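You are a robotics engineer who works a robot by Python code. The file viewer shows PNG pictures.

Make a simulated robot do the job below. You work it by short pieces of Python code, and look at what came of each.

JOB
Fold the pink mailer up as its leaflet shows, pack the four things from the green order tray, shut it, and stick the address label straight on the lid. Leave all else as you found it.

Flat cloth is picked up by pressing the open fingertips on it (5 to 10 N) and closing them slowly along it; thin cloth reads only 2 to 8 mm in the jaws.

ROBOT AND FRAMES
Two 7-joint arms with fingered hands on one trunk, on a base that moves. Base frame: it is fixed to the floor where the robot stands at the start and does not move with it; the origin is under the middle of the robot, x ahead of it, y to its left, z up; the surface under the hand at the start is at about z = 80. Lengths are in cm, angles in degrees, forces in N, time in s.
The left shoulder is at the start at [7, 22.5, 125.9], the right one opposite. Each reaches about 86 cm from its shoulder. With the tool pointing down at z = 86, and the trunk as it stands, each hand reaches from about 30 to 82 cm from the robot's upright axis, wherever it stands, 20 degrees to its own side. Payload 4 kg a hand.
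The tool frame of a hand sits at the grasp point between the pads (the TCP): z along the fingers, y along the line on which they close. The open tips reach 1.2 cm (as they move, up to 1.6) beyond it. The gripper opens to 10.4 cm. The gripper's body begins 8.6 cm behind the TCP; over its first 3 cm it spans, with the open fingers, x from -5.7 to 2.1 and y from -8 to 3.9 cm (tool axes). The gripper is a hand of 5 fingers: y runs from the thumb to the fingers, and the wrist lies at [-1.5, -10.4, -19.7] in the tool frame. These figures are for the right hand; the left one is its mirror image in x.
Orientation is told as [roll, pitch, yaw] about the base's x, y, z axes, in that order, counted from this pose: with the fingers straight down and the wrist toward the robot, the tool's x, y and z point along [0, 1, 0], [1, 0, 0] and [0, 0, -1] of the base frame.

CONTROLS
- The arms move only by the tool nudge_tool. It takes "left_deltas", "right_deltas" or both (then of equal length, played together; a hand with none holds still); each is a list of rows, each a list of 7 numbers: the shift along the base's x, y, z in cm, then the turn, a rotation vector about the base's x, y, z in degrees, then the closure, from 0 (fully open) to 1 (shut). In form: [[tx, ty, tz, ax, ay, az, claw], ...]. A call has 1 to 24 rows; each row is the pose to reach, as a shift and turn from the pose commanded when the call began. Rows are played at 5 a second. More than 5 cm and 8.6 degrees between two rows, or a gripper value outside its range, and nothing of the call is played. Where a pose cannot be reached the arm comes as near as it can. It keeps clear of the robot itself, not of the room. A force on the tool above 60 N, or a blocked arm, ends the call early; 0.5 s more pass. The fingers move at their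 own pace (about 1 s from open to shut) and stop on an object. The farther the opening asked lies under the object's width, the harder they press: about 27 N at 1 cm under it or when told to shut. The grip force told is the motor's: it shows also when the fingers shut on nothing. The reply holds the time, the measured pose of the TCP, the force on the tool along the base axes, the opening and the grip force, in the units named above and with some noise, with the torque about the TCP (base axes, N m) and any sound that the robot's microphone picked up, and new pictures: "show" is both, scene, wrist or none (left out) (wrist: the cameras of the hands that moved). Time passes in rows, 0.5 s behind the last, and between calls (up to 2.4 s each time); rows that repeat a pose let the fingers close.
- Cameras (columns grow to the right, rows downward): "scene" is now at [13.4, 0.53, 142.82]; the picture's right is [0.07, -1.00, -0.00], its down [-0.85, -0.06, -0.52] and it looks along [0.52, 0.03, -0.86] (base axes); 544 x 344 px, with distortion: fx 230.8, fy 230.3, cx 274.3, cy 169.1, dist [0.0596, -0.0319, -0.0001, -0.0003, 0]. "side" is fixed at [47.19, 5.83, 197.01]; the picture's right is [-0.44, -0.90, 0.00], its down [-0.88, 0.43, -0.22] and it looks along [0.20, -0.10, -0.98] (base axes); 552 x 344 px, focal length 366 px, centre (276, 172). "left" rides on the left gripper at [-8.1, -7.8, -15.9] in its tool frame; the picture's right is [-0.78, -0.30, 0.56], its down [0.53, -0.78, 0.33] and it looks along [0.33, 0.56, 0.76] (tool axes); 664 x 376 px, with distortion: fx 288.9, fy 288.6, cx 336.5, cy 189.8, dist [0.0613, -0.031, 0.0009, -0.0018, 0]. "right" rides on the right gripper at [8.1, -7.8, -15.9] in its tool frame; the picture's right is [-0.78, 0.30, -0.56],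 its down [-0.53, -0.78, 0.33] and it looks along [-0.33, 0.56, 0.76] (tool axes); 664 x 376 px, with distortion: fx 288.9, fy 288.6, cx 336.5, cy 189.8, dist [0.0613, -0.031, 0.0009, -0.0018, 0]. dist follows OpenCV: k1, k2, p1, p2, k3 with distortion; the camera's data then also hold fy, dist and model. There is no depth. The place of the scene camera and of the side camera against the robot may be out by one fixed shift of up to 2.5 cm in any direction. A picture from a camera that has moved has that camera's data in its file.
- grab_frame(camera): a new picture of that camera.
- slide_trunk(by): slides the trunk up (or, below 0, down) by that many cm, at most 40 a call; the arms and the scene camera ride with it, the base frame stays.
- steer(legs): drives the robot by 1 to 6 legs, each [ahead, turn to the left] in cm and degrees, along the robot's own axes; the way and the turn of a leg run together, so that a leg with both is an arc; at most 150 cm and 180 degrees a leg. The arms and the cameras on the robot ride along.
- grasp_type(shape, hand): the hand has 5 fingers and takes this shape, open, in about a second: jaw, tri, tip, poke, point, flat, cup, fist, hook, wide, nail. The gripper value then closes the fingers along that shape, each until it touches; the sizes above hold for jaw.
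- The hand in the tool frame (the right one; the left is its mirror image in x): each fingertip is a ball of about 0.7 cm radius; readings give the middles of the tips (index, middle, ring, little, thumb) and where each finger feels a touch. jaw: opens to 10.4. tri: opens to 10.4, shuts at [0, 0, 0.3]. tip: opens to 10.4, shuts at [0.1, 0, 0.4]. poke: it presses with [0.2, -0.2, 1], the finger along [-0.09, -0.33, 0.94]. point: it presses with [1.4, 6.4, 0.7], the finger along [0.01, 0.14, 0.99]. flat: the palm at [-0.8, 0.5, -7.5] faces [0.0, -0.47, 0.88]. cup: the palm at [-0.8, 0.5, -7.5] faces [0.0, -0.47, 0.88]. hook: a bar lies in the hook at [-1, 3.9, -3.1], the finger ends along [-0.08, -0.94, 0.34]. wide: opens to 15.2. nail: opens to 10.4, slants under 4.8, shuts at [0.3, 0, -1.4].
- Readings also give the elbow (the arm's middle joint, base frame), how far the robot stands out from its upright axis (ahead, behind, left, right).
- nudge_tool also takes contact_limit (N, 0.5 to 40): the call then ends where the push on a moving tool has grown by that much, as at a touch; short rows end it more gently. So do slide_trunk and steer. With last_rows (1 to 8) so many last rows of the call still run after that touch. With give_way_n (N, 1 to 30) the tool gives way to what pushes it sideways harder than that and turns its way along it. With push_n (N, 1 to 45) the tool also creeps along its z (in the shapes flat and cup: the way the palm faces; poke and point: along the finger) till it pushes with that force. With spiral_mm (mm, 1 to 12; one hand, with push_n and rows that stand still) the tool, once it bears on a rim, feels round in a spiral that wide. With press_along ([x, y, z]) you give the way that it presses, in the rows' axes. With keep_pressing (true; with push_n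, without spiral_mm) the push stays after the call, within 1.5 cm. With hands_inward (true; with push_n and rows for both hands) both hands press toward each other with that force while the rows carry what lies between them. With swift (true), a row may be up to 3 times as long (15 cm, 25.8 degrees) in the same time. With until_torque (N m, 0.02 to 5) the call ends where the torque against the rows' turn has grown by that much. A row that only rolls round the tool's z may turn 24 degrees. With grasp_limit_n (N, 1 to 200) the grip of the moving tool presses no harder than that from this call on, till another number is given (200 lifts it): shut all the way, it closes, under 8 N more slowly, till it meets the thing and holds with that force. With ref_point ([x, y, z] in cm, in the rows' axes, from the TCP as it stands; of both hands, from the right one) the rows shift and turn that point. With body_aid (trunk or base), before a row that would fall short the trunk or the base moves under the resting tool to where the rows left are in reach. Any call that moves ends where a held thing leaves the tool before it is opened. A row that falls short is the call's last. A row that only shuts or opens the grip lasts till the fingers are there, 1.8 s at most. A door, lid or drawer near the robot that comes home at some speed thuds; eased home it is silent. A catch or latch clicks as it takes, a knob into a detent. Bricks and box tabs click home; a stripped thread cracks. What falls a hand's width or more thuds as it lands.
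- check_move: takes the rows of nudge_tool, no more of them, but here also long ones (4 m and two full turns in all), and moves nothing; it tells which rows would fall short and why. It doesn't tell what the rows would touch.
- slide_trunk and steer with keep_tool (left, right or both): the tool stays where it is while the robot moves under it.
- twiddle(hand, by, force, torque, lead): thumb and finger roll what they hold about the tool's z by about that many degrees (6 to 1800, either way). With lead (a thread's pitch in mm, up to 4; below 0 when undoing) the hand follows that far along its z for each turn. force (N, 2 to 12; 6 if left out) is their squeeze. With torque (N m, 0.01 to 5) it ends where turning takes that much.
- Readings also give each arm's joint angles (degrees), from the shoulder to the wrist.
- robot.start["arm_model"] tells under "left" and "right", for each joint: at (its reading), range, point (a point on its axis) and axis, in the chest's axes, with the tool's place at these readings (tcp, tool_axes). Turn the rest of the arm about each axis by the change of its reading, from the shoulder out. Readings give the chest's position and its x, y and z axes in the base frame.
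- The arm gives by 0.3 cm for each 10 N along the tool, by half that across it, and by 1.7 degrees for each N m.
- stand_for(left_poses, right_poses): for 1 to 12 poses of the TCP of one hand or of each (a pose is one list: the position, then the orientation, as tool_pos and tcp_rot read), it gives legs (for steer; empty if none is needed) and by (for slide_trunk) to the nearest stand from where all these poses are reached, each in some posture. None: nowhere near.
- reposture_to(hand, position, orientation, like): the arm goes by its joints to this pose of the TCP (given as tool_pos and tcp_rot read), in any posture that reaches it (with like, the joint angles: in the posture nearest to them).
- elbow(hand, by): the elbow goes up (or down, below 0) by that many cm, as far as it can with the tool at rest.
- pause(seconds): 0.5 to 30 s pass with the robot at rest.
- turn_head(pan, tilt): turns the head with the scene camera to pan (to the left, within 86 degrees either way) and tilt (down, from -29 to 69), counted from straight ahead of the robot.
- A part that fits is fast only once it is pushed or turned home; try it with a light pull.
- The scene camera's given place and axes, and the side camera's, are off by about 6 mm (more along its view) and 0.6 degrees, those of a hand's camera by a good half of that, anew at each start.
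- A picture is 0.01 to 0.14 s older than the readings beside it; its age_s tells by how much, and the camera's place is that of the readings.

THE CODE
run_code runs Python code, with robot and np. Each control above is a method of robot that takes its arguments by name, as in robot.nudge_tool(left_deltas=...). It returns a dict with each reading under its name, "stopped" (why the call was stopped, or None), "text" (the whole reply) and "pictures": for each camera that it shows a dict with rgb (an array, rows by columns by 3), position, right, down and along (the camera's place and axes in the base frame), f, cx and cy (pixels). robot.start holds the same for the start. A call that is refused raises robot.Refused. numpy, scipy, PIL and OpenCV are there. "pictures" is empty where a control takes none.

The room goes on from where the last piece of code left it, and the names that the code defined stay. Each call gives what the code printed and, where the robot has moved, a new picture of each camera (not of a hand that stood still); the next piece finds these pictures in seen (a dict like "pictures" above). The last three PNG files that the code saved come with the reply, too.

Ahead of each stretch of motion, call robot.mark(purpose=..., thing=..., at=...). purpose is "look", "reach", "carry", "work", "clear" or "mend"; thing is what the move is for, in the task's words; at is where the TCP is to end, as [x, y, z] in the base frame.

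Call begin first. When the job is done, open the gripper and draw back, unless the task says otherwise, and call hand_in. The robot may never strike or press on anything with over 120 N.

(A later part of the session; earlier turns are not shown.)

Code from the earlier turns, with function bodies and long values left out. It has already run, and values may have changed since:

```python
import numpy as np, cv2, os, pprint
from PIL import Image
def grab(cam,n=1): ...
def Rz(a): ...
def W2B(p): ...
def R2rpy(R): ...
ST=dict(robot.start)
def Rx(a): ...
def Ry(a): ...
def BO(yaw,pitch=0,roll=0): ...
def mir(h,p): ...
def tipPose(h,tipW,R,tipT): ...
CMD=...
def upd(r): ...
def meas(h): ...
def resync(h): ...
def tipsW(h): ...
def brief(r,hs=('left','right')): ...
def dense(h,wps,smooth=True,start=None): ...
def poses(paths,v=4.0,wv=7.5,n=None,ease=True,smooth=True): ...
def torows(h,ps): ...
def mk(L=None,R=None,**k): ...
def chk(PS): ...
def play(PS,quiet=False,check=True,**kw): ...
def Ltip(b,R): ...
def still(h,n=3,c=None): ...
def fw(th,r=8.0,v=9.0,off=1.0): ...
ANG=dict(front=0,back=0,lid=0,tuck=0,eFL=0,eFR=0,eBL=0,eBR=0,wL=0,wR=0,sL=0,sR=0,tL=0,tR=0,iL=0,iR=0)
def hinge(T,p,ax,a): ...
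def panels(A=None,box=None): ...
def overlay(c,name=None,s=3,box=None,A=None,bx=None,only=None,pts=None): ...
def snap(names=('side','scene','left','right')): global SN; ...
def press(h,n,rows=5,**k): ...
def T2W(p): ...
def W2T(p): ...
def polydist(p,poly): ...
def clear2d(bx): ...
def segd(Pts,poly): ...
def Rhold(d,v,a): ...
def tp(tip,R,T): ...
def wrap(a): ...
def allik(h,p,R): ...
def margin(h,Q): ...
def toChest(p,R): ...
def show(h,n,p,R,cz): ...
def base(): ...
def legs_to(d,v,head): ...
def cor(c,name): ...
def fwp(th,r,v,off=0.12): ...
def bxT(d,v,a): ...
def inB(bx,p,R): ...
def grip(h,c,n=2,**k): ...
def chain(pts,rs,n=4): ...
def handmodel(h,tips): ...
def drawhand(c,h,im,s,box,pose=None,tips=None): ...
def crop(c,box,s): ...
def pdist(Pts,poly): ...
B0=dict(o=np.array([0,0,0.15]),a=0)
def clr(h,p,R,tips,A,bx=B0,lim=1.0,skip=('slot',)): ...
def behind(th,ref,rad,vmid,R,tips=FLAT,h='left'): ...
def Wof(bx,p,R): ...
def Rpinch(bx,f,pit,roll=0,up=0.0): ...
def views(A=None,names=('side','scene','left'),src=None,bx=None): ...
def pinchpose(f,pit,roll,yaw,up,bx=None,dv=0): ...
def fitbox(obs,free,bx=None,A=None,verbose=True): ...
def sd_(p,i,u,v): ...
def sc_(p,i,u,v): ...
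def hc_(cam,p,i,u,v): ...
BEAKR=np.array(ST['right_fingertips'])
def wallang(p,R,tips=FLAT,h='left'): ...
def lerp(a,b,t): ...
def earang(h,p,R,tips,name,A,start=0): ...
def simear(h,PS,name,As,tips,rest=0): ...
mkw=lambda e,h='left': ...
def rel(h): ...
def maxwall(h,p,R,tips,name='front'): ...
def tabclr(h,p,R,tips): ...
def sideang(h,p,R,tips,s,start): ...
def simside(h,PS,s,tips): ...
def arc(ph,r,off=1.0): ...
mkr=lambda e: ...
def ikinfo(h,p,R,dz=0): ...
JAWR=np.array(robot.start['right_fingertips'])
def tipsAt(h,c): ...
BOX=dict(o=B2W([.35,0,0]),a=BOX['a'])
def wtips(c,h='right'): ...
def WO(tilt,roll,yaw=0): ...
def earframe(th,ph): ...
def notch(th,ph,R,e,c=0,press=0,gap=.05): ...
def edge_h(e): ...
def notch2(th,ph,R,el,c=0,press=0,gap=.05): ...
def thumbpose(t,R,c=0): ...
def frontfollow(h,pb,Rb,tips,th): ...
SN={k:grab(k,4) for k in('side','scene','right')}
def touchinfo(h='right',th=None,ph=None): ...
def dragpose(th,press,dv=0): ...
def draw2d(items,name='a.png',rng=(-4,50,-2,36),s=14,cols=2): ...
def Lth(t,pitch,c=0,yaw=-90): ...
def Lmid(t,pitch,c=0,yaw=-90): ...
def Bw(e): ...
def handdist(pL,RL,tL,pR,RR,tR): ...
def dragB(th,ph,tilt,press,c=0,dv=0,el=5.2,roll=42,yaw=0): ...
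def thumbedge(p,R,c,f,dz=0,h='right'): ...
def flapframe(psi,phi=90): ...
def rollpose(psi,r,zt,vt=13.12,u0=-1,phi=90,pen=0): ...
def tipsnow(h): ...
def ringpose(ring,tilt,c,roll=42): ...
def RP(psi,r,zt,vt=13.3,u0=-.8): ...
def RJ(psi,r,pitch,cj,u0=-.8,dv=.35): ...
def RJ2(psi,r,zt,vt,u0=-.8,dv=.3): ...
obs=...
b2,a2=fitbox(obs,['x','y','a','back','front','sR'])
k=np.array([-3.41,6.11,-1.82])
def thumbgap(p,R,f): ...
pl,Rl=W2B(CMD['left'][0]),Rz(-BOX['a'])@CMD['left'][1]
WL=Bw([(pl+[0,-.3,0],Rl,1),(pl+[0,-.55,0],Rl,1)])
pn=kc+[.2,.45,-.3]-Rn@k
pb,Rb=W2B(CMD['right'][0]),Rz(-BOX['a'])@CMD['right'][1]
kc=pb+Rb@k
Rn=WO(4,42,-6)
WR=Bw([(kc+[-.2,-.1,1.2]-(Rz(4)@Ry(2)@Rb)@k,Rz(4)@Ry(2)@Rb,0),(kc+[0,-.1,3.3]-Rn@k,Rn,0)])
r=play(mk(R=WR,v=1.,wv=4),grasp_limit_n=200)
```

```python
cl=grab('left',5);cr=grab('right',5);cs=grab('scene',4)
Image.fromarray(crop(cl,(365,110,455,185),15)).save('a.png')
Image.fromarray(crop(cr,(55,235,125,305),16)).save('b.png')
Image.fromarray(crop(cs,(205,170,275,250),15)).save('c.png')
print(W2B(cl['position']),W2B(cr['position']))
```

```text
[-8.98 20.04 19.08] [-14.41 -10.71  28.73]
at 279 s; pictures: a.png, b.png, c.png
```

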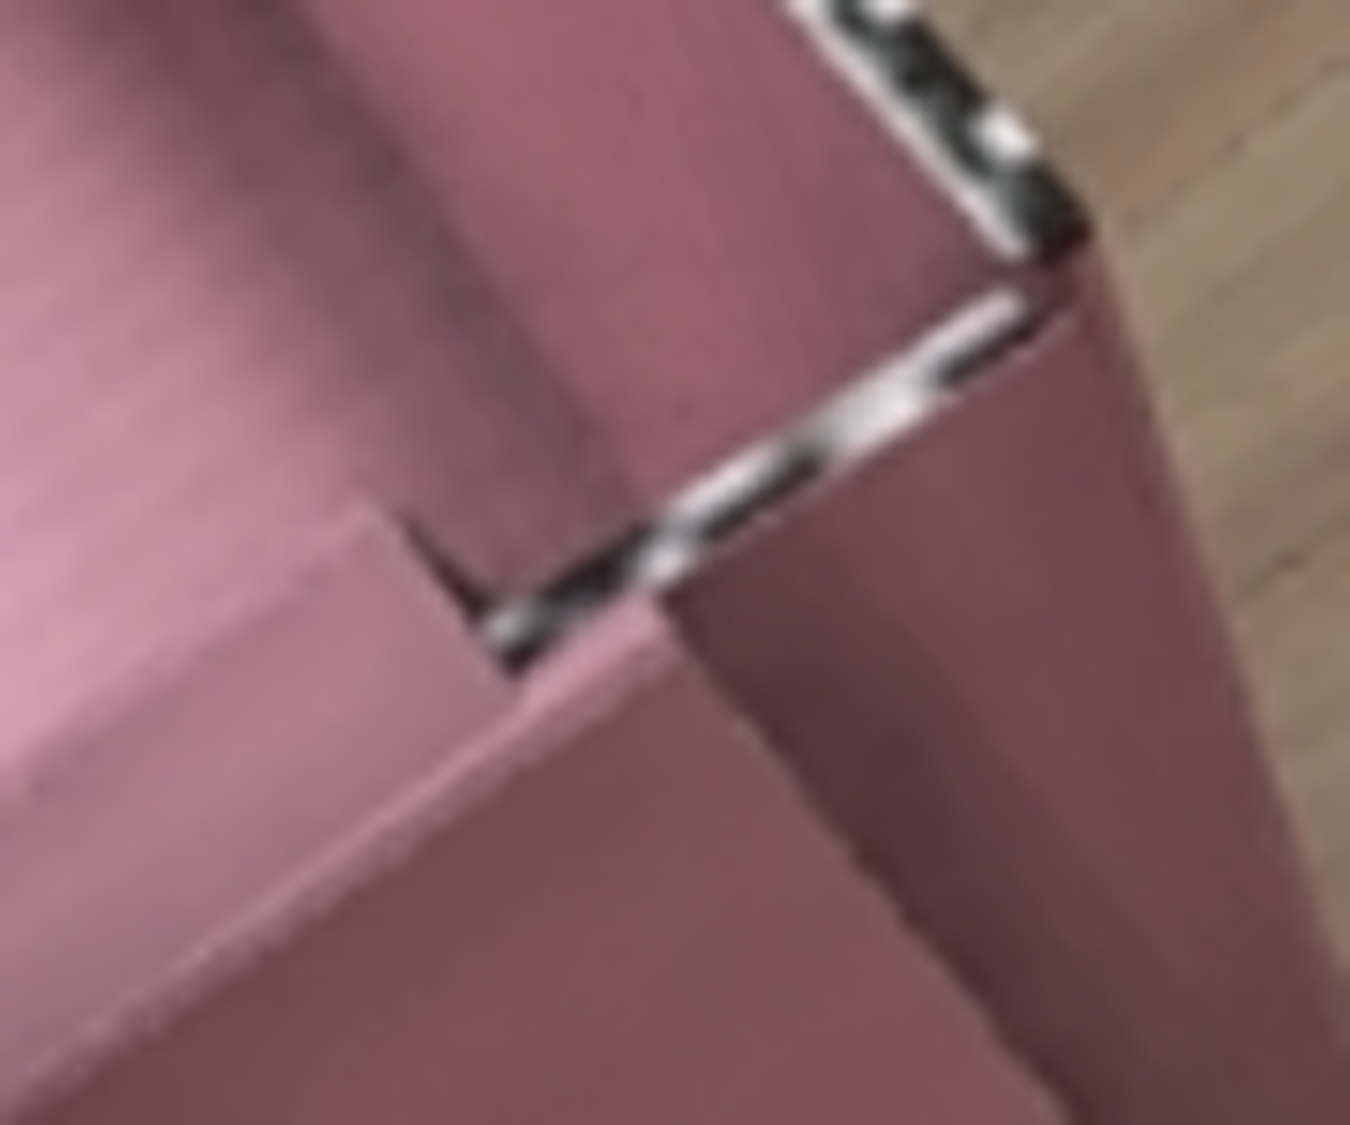

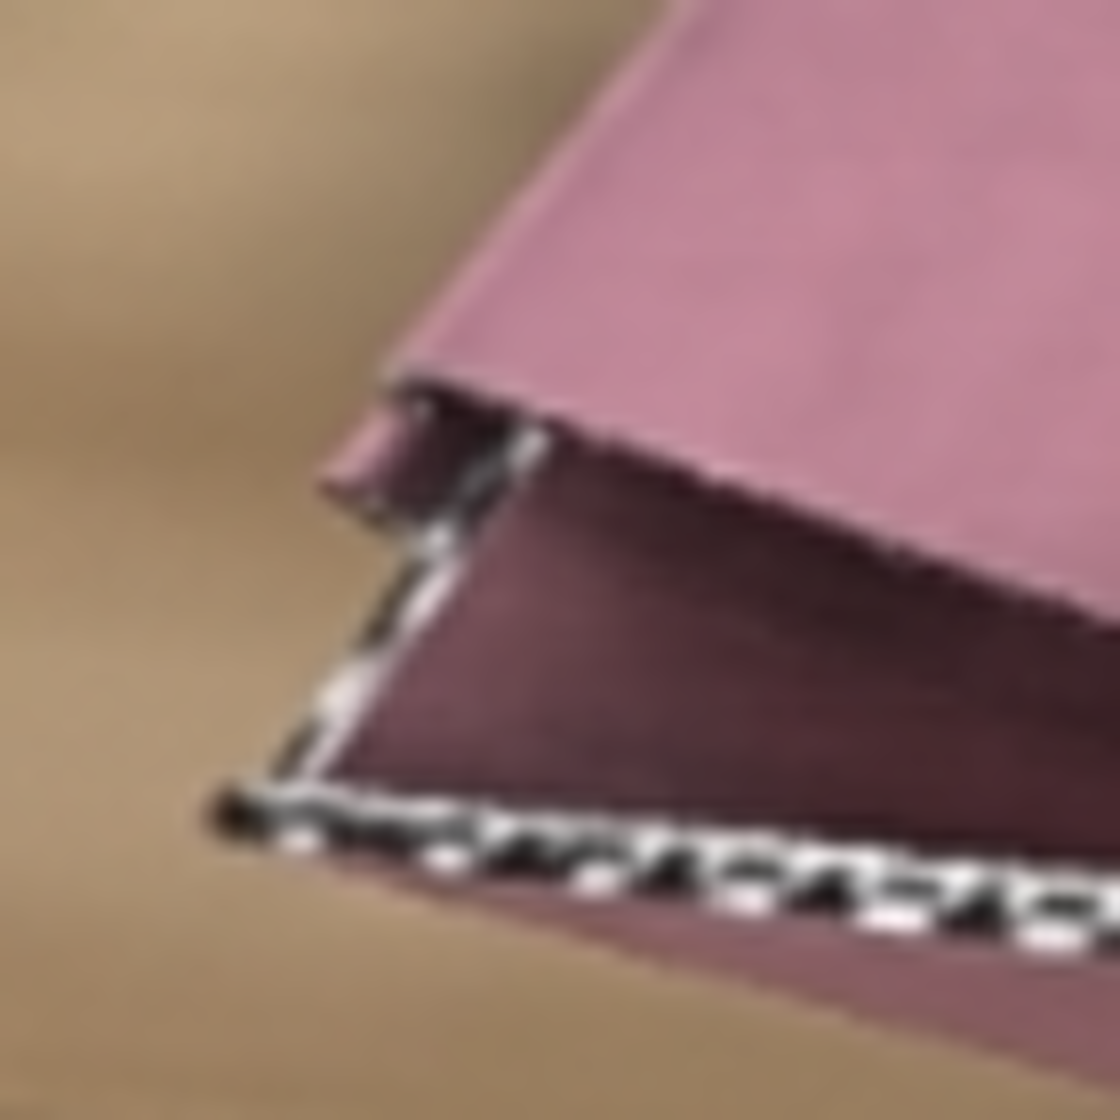

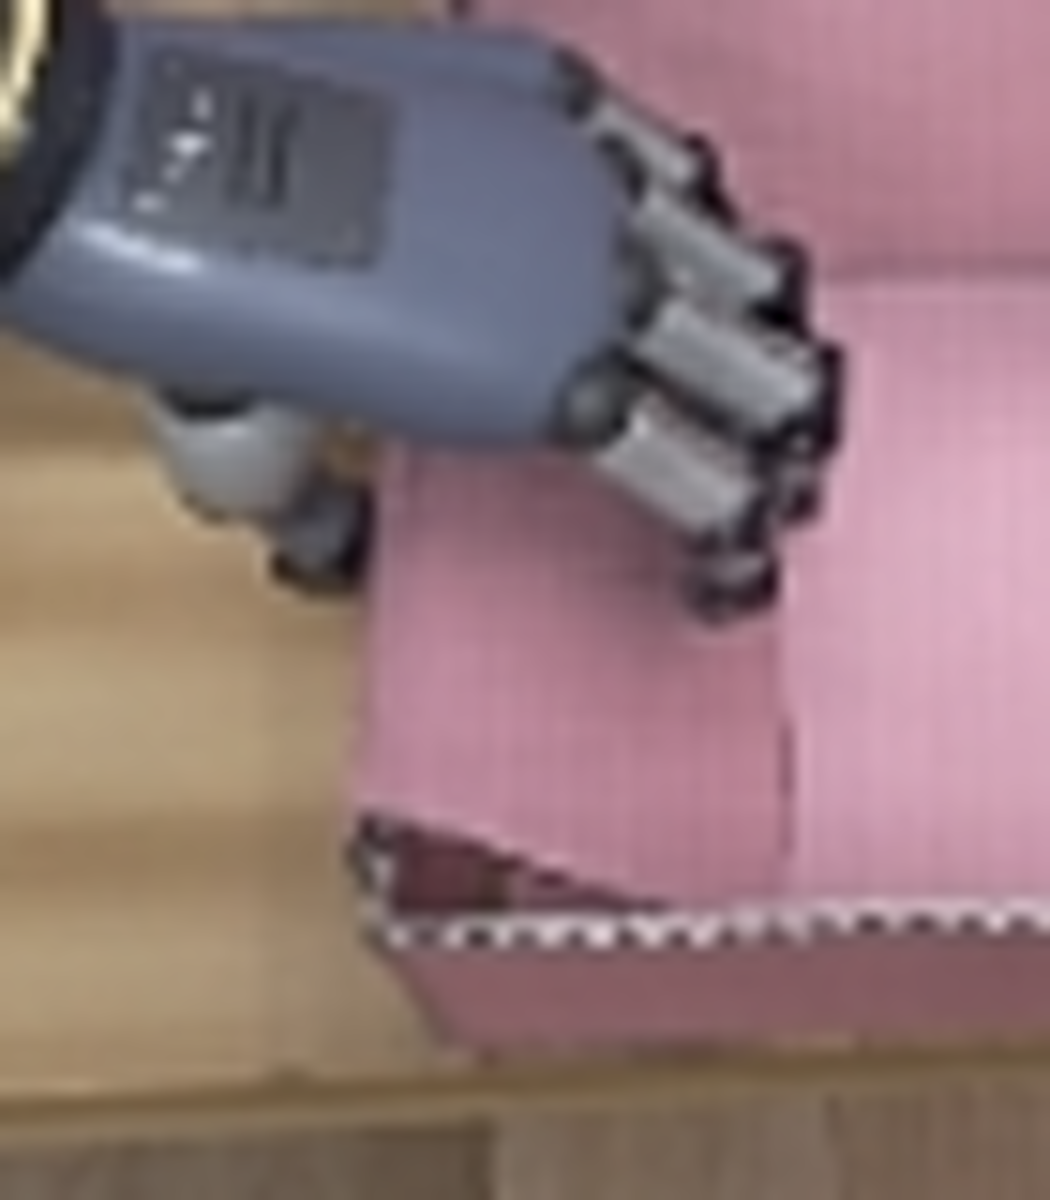

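```python
obs=[sd_('iR',2,1270,634),sd_('iR',1,1256,910),sd_('wL',4,397,452),sd_('wR',4,1160,541),sd_('front',2,537,862),sd_('sR',2,1120,613),sd_('eBR',2,1003,722),
 hc_('left','eBR',1,598,222),hc_('left','eBR',2,503,147),hc_('left','eFR',1,622,203),hc_('left','eFR',2,543,97),hc_('left','front',2,868,250),hc_('left','floor',1,945,470),
 hc_('right','front',2,142,570),hc_('right','front',3,822,658),hc_('right','back',3,820,268),hc_('right','sR',2,975,332),hc_('right','iR',2,1258,226)]
b2,a2=fitbox(obs,['x','y','a','back','front','sR','eBR','eFR'],A={'back':78,'eBR':78})
BOX.update(o=b2['o'],a=b2['a']);ANG.update({k_:round(float(a2[k_]),1) for k_ in('back','front','sR','eBR','eFR')});ANG.update(tL=50,iL=96)
views(names=('side','left','right'))
print(rel('right')[0],R2rpy(rel('right')[1]),rel('left')[0])
CJ=.316
def dragJ(th,ph,tilt,yaw,press,el=5.9,dv=0,roll=42):
    R=WO(tilt,roll,yaw);p,i,rad=notch2(th,ph,R,el,c=CJ,press=press);return (p+[0,dv,0],R,0),i
for a_ in((ANG['back'],ANG['eBR'],-7,6,0),(85,83,-6,8,.8),(91,89,-5,8,.8),(91,89,3,8,.8),(91,89,8,3,.8),(91,89,13,-3,.8),(91,89,13,-9,.8)):
    (p,R,c),i=dragJ(*a_);f=78
    while thumbgap(p,R,f)<0 and f<100: f+=.5
    print(a_,p.round(1),i,'thumb',(p+R@JAWR[4]).round(1),'front',f,clr('right',p,R,JAWR,{'back':a_[0],'eBR':a_[1],'front':max(f,ANG['front'])},lim=.8),ikinfo('right',*inB(BOX,p,R)))
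```

```text
T [  7.85 -46.28   0.15] yaw-TA -2.0 {} {'back': np.float64(81.7), 'front': np.float64(80.2), 'sR': np.float64(40.5), 'eBR': np.float64(79.2), 'eFR': np.float64(82.6)} res [0.3 0.1 0.3 0.2 0.4 0.1 0.9 0.5 0.7 0.3 0.3 0.4 0.3 0.2 0.4 0.6 0.3 0.2]
[-5.76 -6.63 11.89] [42.2  -3.6  -8.72] [-0.9  10.24  4.66]
(81.7, 79.2, -7, 6, 0) [ -2.2 -10.4  12.6] {'guard': -0.34, 'ce': 5.5, 'ch': 10.0, 'ringlat': -1.41} thumb [ -8.  -10.8  13.1] front 78 {'eBR': (-0.2, 'ring')} ([0, 0, 9, 126, 42, -96, 17], 17)
(85, 83, -6, 8, 0.8) [ -2.7 -10.2  11.4] {'guard': -0.26, 'ce': 5.6, 'ch': 9.9, 'ringlat': -1.44} thumb [ -8.6 -10.9  11.9] front 78 {'eBR': (-0.9, 'ring')} ([-2, 0, 9, 125, 43, -94, 13], 18)
(91, 89, -5, 8, 0.8) [-3.8 -9.6 10.7] {'guard': -0.2, 'ce': 5.7, 'ch': 9.9, 'ringlat': -1.43} thumb [ -9.7 -10.3  11.1] front 78 {'front': (0.1, 'thumb'), 'eBR': (-0.8, 'ring')} ([-5, 0, 8, 127, 43, -92, 12], 17)
(91, 89, 3, 8, 0.8) [-4.1 -9.7  9.8] {'guard': -0.12, 'ce': 5.8, 'ch': 9.9, 'ringlat': -1.44} thumb [ -9.9 -10.3   9.4] front 86.0 {'front': (-0.1, 'thumb'), 'eFR': (0.3, 'thumb'), 'eBR': (-0.9, 'ring')} ([-11, 0, 9, 127, 47, -82, 3], 16)
(91, 89, 8, 3, 0.8) [-3.9 -9.1  9.4] {'guard': -0.16, 'ce': 5.8, 'ch': 9.9, 'ringlat': -1.45} thumb [-9.7 -9.3  8.4] front 88.5 {'front': (-0.1, 'thumb'), 'eFR': (0.4, 'thumb'), 'eBR': (-0.8, 'ring')} ([-17, -2, 7, 129, 45, -71, 1], 15)
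(91, 89, 13, -3, 0.8) [-3.5 -8.5  8.9] {'guard': -0.22, 'ce': 5.7, 'ch': 9.9, 'ringlat': -1.42} thumb [-9.1 -8.   7.5] front 91.0 {'front': (-0.0, 'thumb'), 'eFR': (0.5, 'thumb'), 'eBR': (-0.8, 'ring')} ([-22, -3, 4, 130, 42, -59, 0], 14)
(91, 89, 13, -9, 0.8) [-3.  -7.9  9. ] {'guard': -0.34, 'ce': 5.5, 'ch': 10.0, 'ringlat': -1.36} thumb [-8.6 -6.9  7.6] front 78 {'front': (-0.3, 'thumb'), 'eBR': (-0.8, 'ring')} ([-24, 0, -2, 131, 32, -51, 11], 12)
at 279 s; pictures: a.png, b.png, c.png
```

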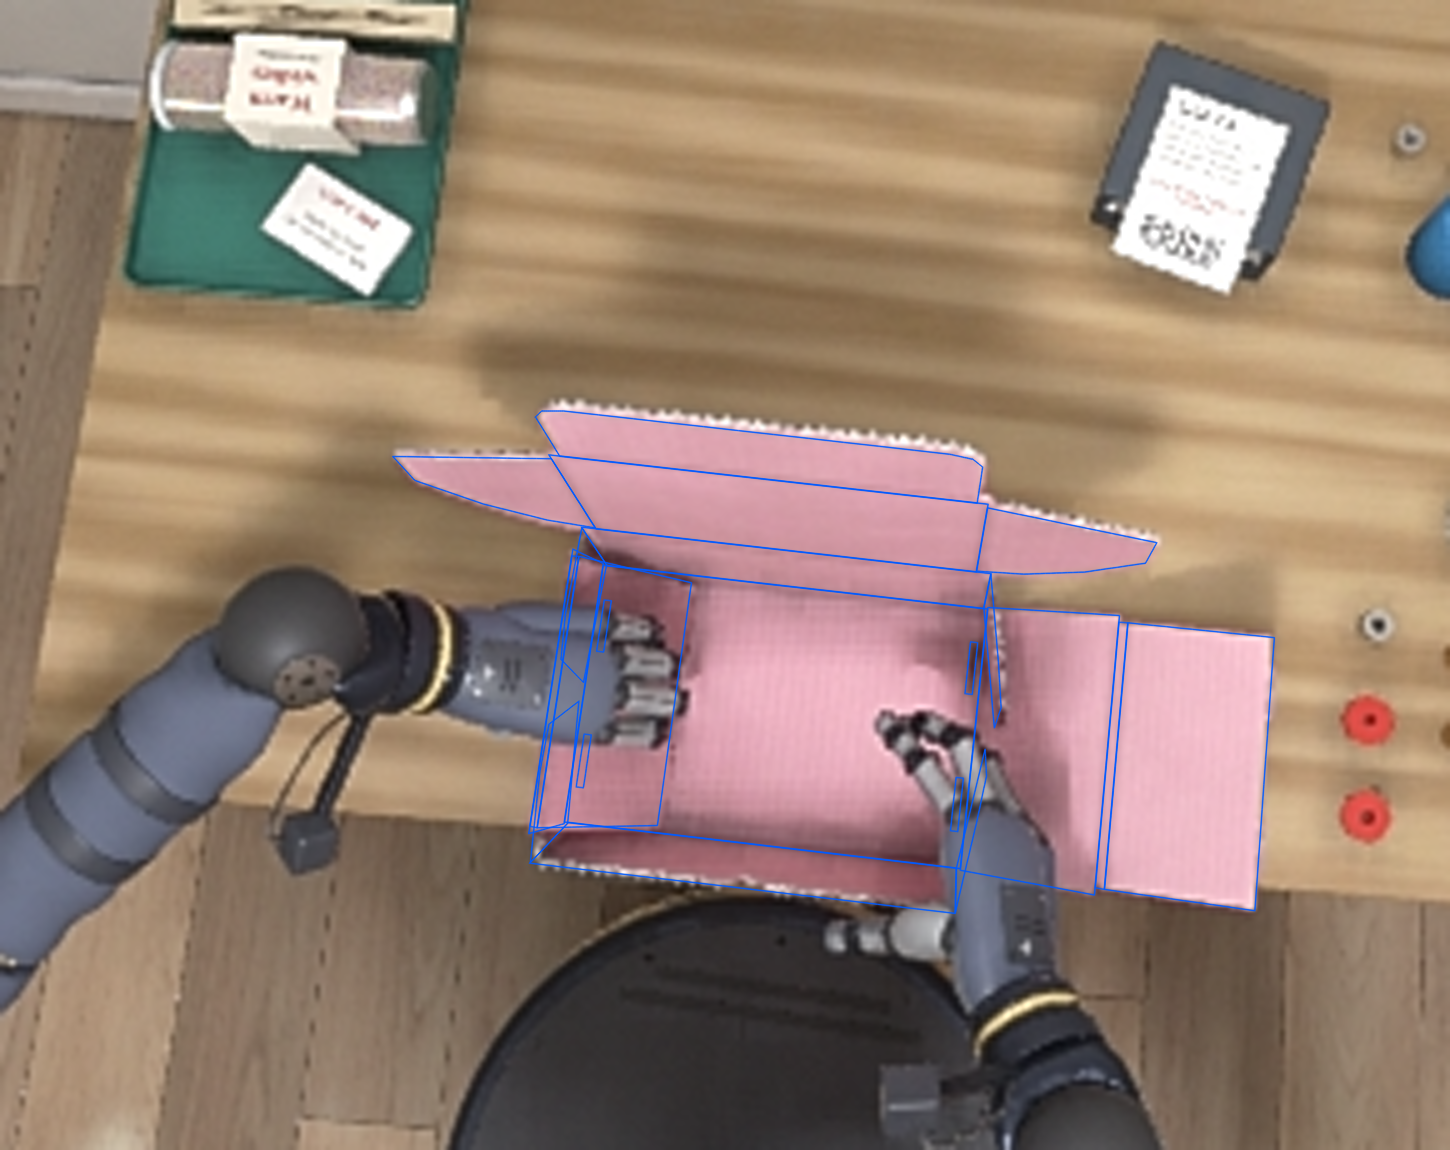

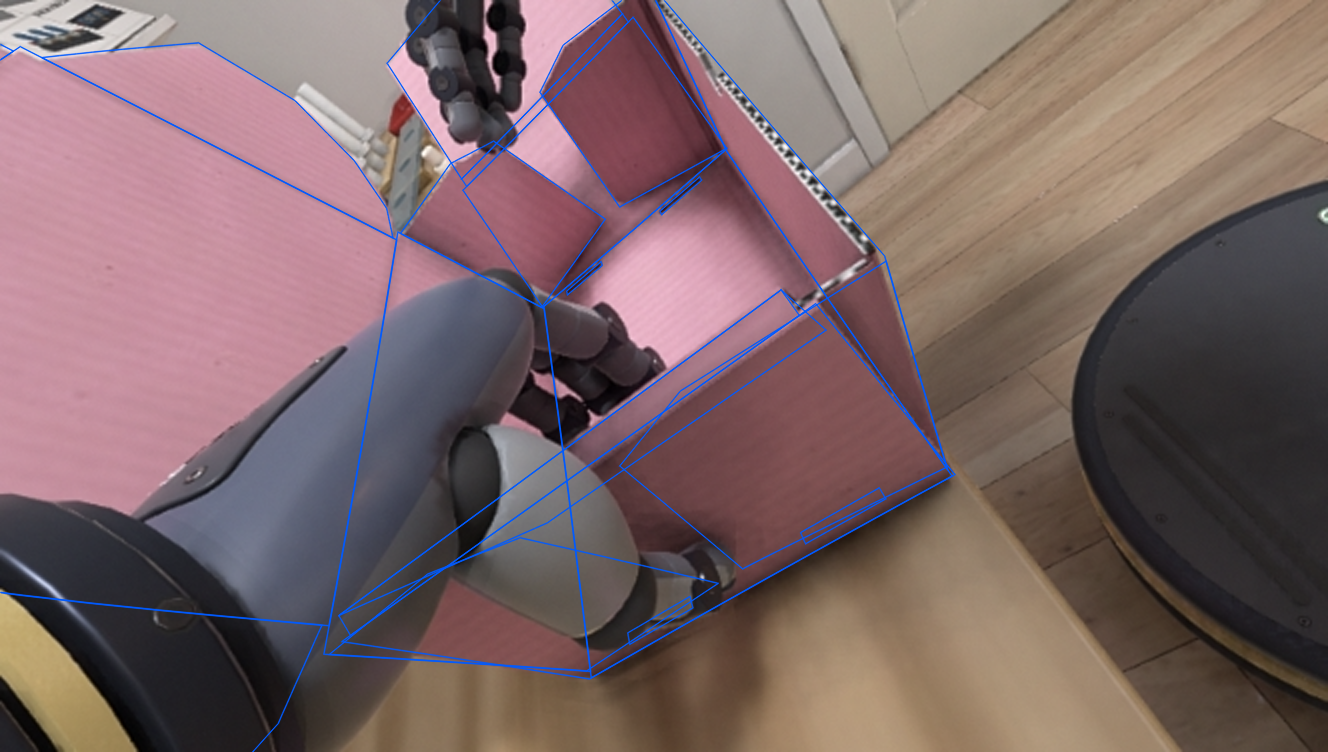

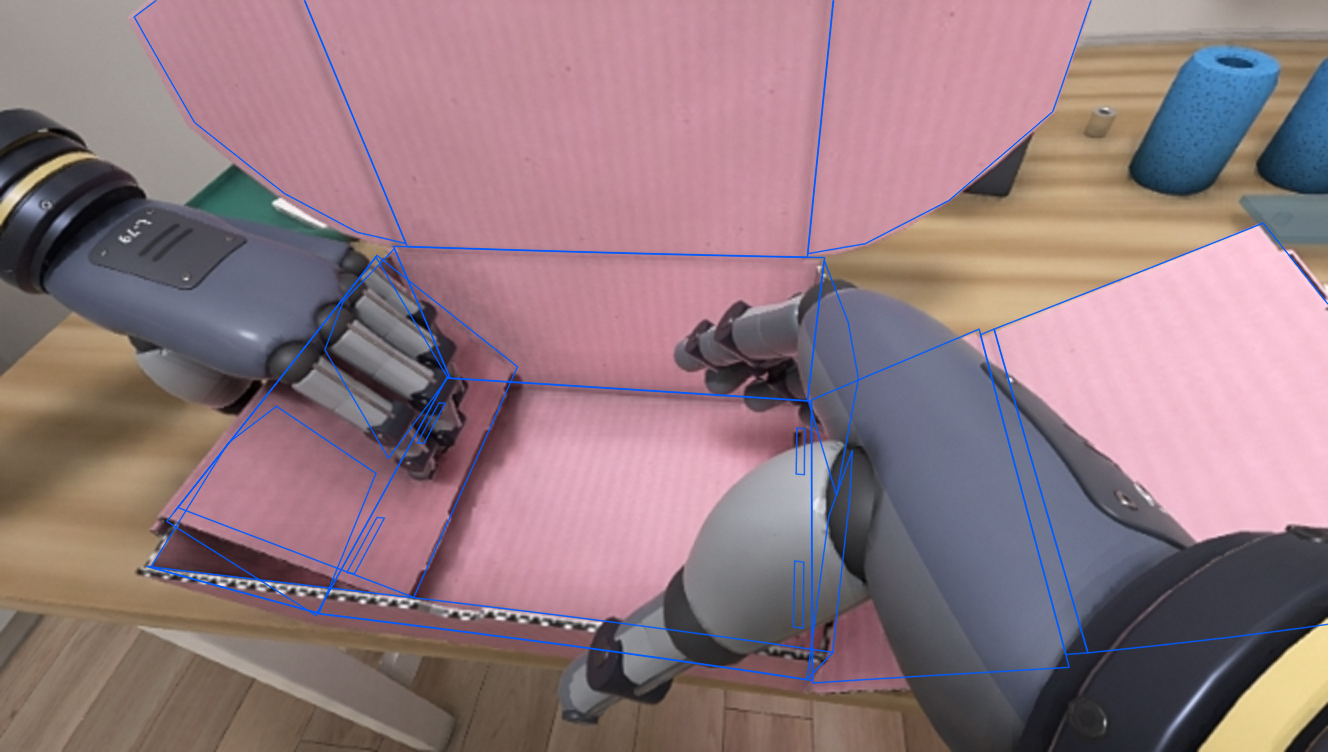

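```python
KJ=np.array([-3.41,6.11,-1.95])
def forkJ(th,ph,e,h,out,tilt,yaw,roll=42):
    o,w,ed,ou=earframe(th,ph);R=WO(tilt,roll,yaw);return (o+ed*e+w*h+ou*out-R@KJ,R,0)
th0,ph0=ANG['back'],ANG['eBR']
W=[forkJ(th0,ph0,6.6,12,.3,-4,0),forkJ(th0,ph0,5.9,10.6,.45,-8,6),forkJ(th0,ph0,5.9,9.4,.3,-8,6),forkJ(th0,ph0,5.9,8.85,.05,-8,6)]
for p,R,c in W: print(p.round(1),(JAWR@R.T+p)[[2,3,4]].round(1).tolist(),clr('right',p,R,JAWR,{},lim=1.))
WR=Bw(W)
robot.mark(purpose='mend',thing='back wall of the pink mailer (by its ear)',at=WR[-1][0].tolist())
r=play(mk(R=WR,v=1.1,wv=4))
touchinfo('right',th0,ph0);print(ST['right_fingertips'],r['time'])
SN['right']=grab('right');SN['side']=grab('side');SN['left']=grab('left');views(names=('side','left','right'))
```

```text
[-2.8 -9.7 14.2] [[3.0, -11.7, 11.8], [2.8, -14.2, 12.3], [-8.6, -9.5, 14.4]] {}
[ -2.5 -10.4  13.1] [[3.2, -11.8, 10.3], [3.4, -14.3, 10.8], [-8.3, -10.8, 13.8]] {'eBR': (0.2, 'ring')}
[ -2.7 -10.2  11.9] [[3.0, -11.6, 9.1], [3.2, -14.1, 9.6], [-8.6, -10.7, 12.6]] {'eBR': (-0.5, 'ring')}
[ -2.9 -10.   11.4] [[2.9, -11.4, 8.6], [3.0, -13.9, 9.1], [-8.7, -10.4, 12.1]] {'eBR': (-0.5, 'ring')}
10 rows: every row is in reach
 > left_touch: [[-0.63, 2.65, 0.62], [1.12, 2.63, 0.57], [2.71, 2.42, 0.31], -, [0.0, -2.24, 0.38]]
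 > right_touch: [-, -, [-3.32, 6.26, -2.03], [-4.05, 5.84, -1.71], -]
 > right joints allow a turn about the tool's z of: [120.0, -210.0]
right pos [44.37, 6.66, 91.66] B [ -2.9 -10.   11.5] rot [42.4, 7.9, -26.6] F [-1.7, 0.5, 3.4] w 10.12 g 0.0 q [-2, 31, -11, 126, 53, -70, 39]
ring [-3.32, 6.26, -2.03] box [  3.59 -13.2    9.92] (' ear e,h,out', array([5.81, 9.09, 0.12]))
little [-4.05, 5.84, -1.71] box [  3.11 -13.58   9.25] (' ear e,h,out', array([6.25, 8.37, 0.41]))
F box [-1.7 -0.5  3.4]
[[0.61, 5.81, 0.33], [-1.16, 5.93, 0.35], [-2.61, 5.83, -0.03], [-4.46, 5.83, -2.02], [0.05, -5.97, 0.19]] 281.9
at 282 s; pictures: scene, right, side, a.png, b.png, c.png
```

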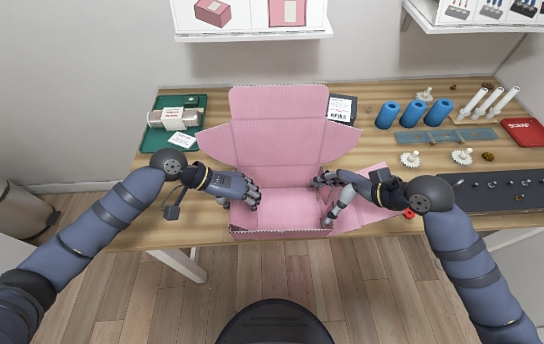

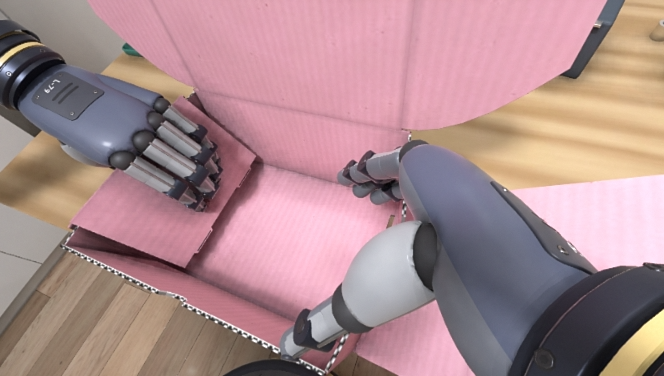

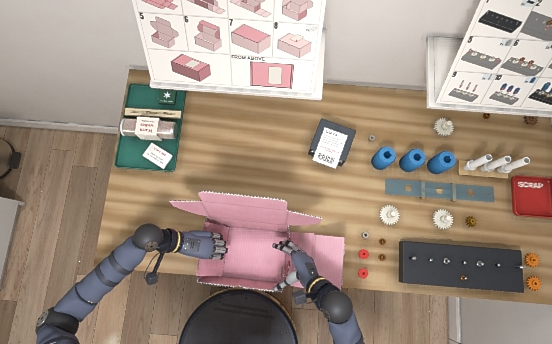

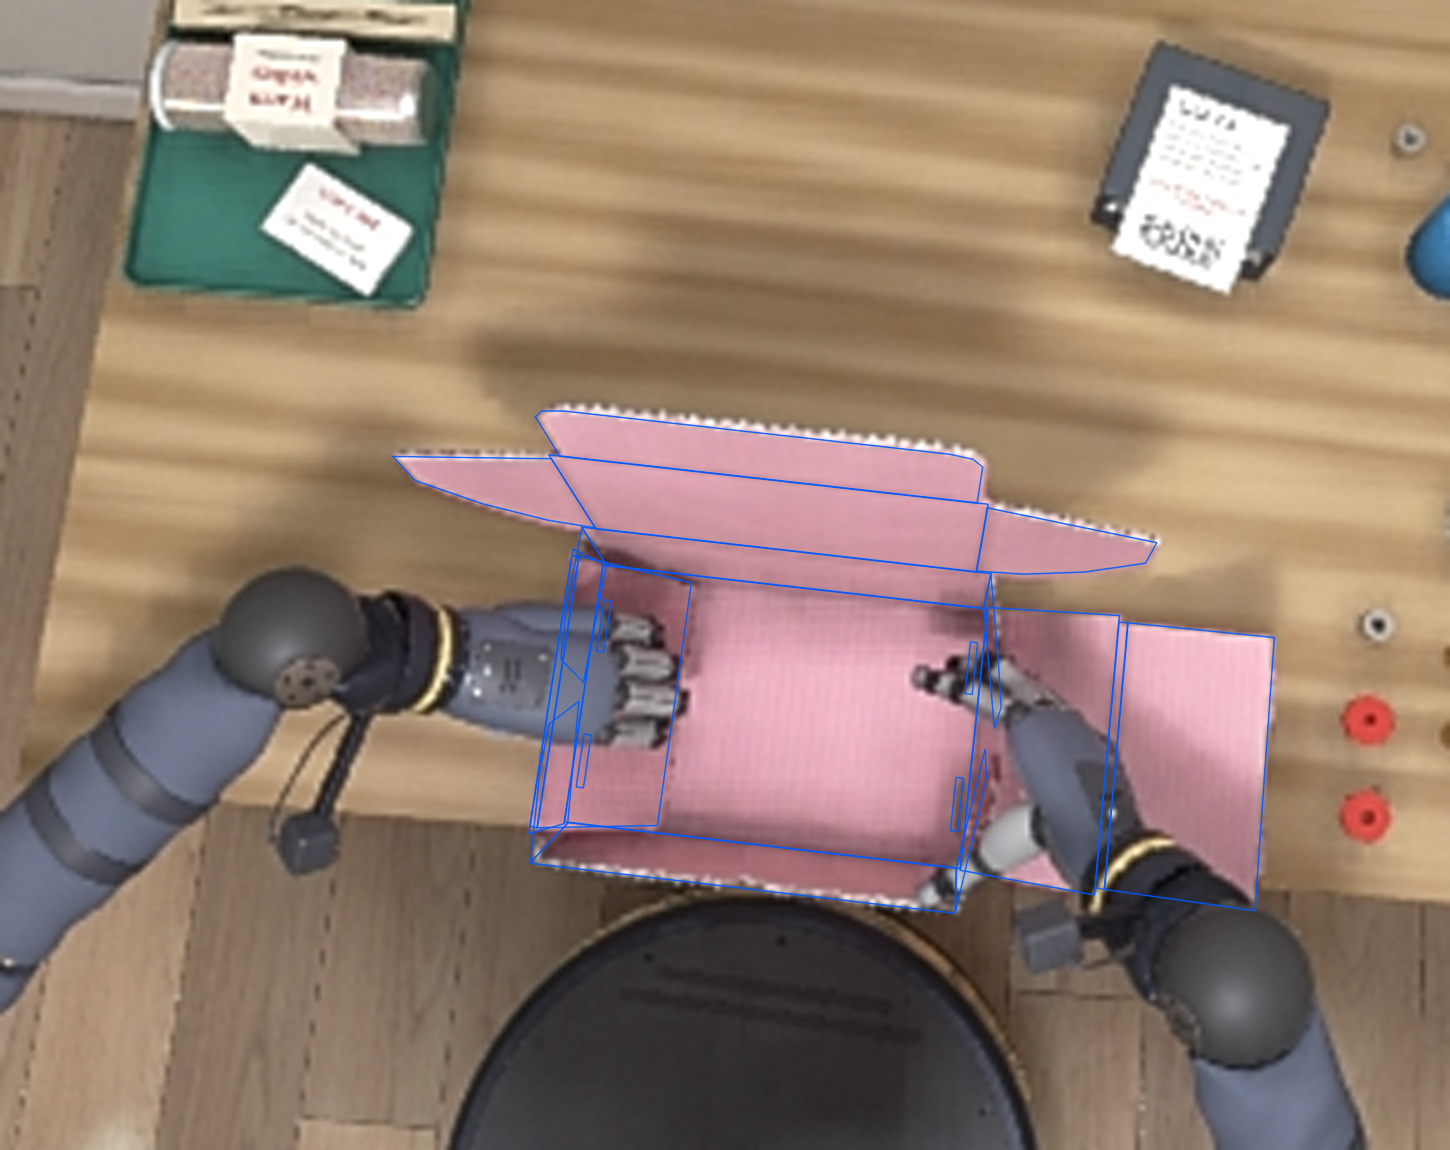

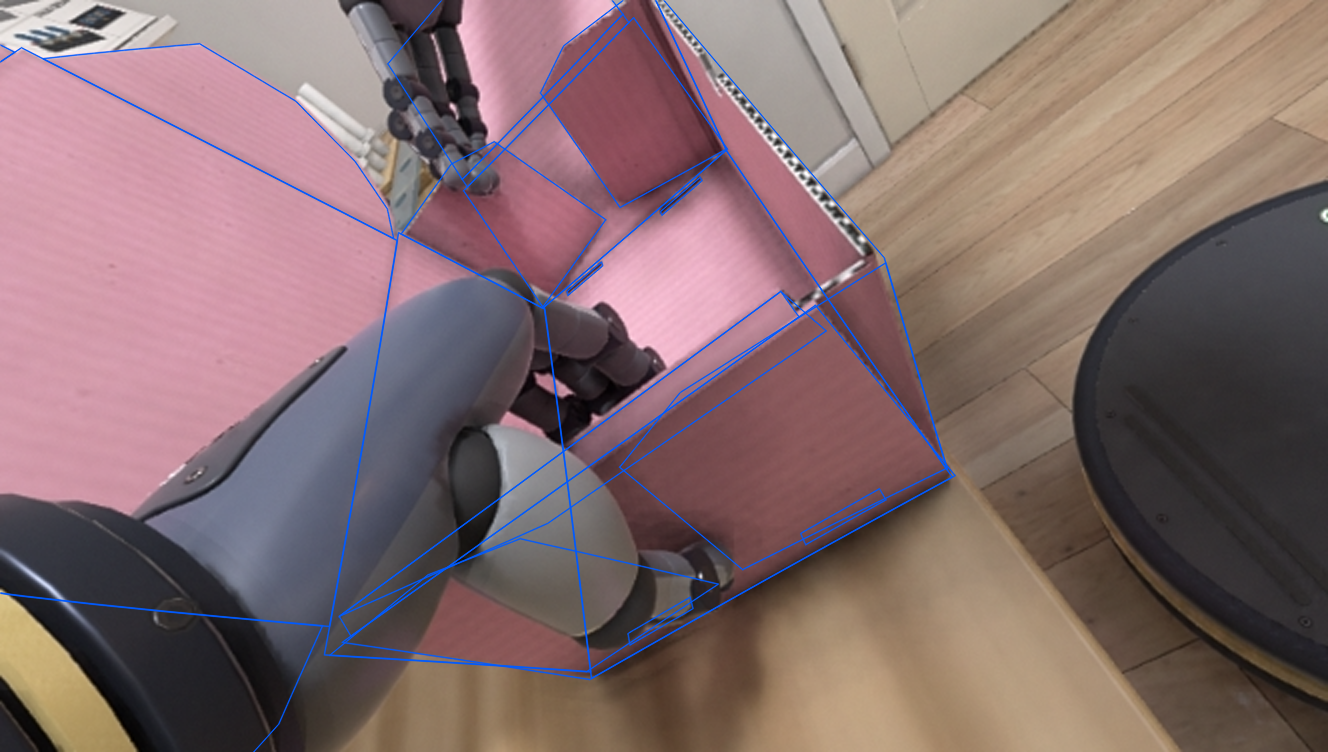

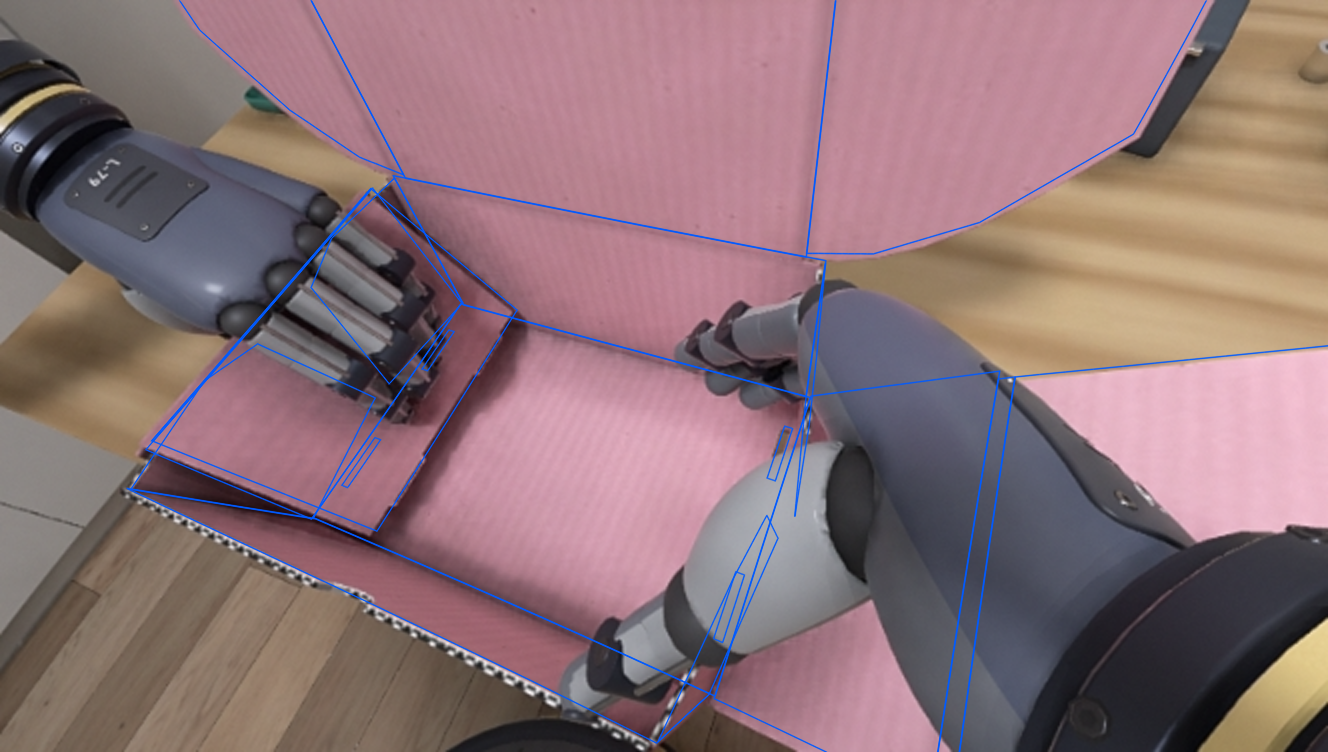

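```python
import inspect
snap();views(names=('side','scene','right'))
print(KJ, JAWR, BEAKR)
```

```text
[-3.41  6.11 -1.95] [[ 0.63  5.82  0.32]
 [-1.06  5.91  0.36]
 [-2.82  5.9   0.11]
 [-4.33  5.71 -1.91]
 [ 0.03 -5.88  0.2 ]] [[ 0.61  0.08  0.27]
 [-0.95  0.32  0.37]
 [-2.79  0.41 -0.03]
 [-4.09  0.55 -1.2 ]
 [-0.19 -0.13  0.12]]
at 282 s; pictures: a.png, b.png, c.png
```

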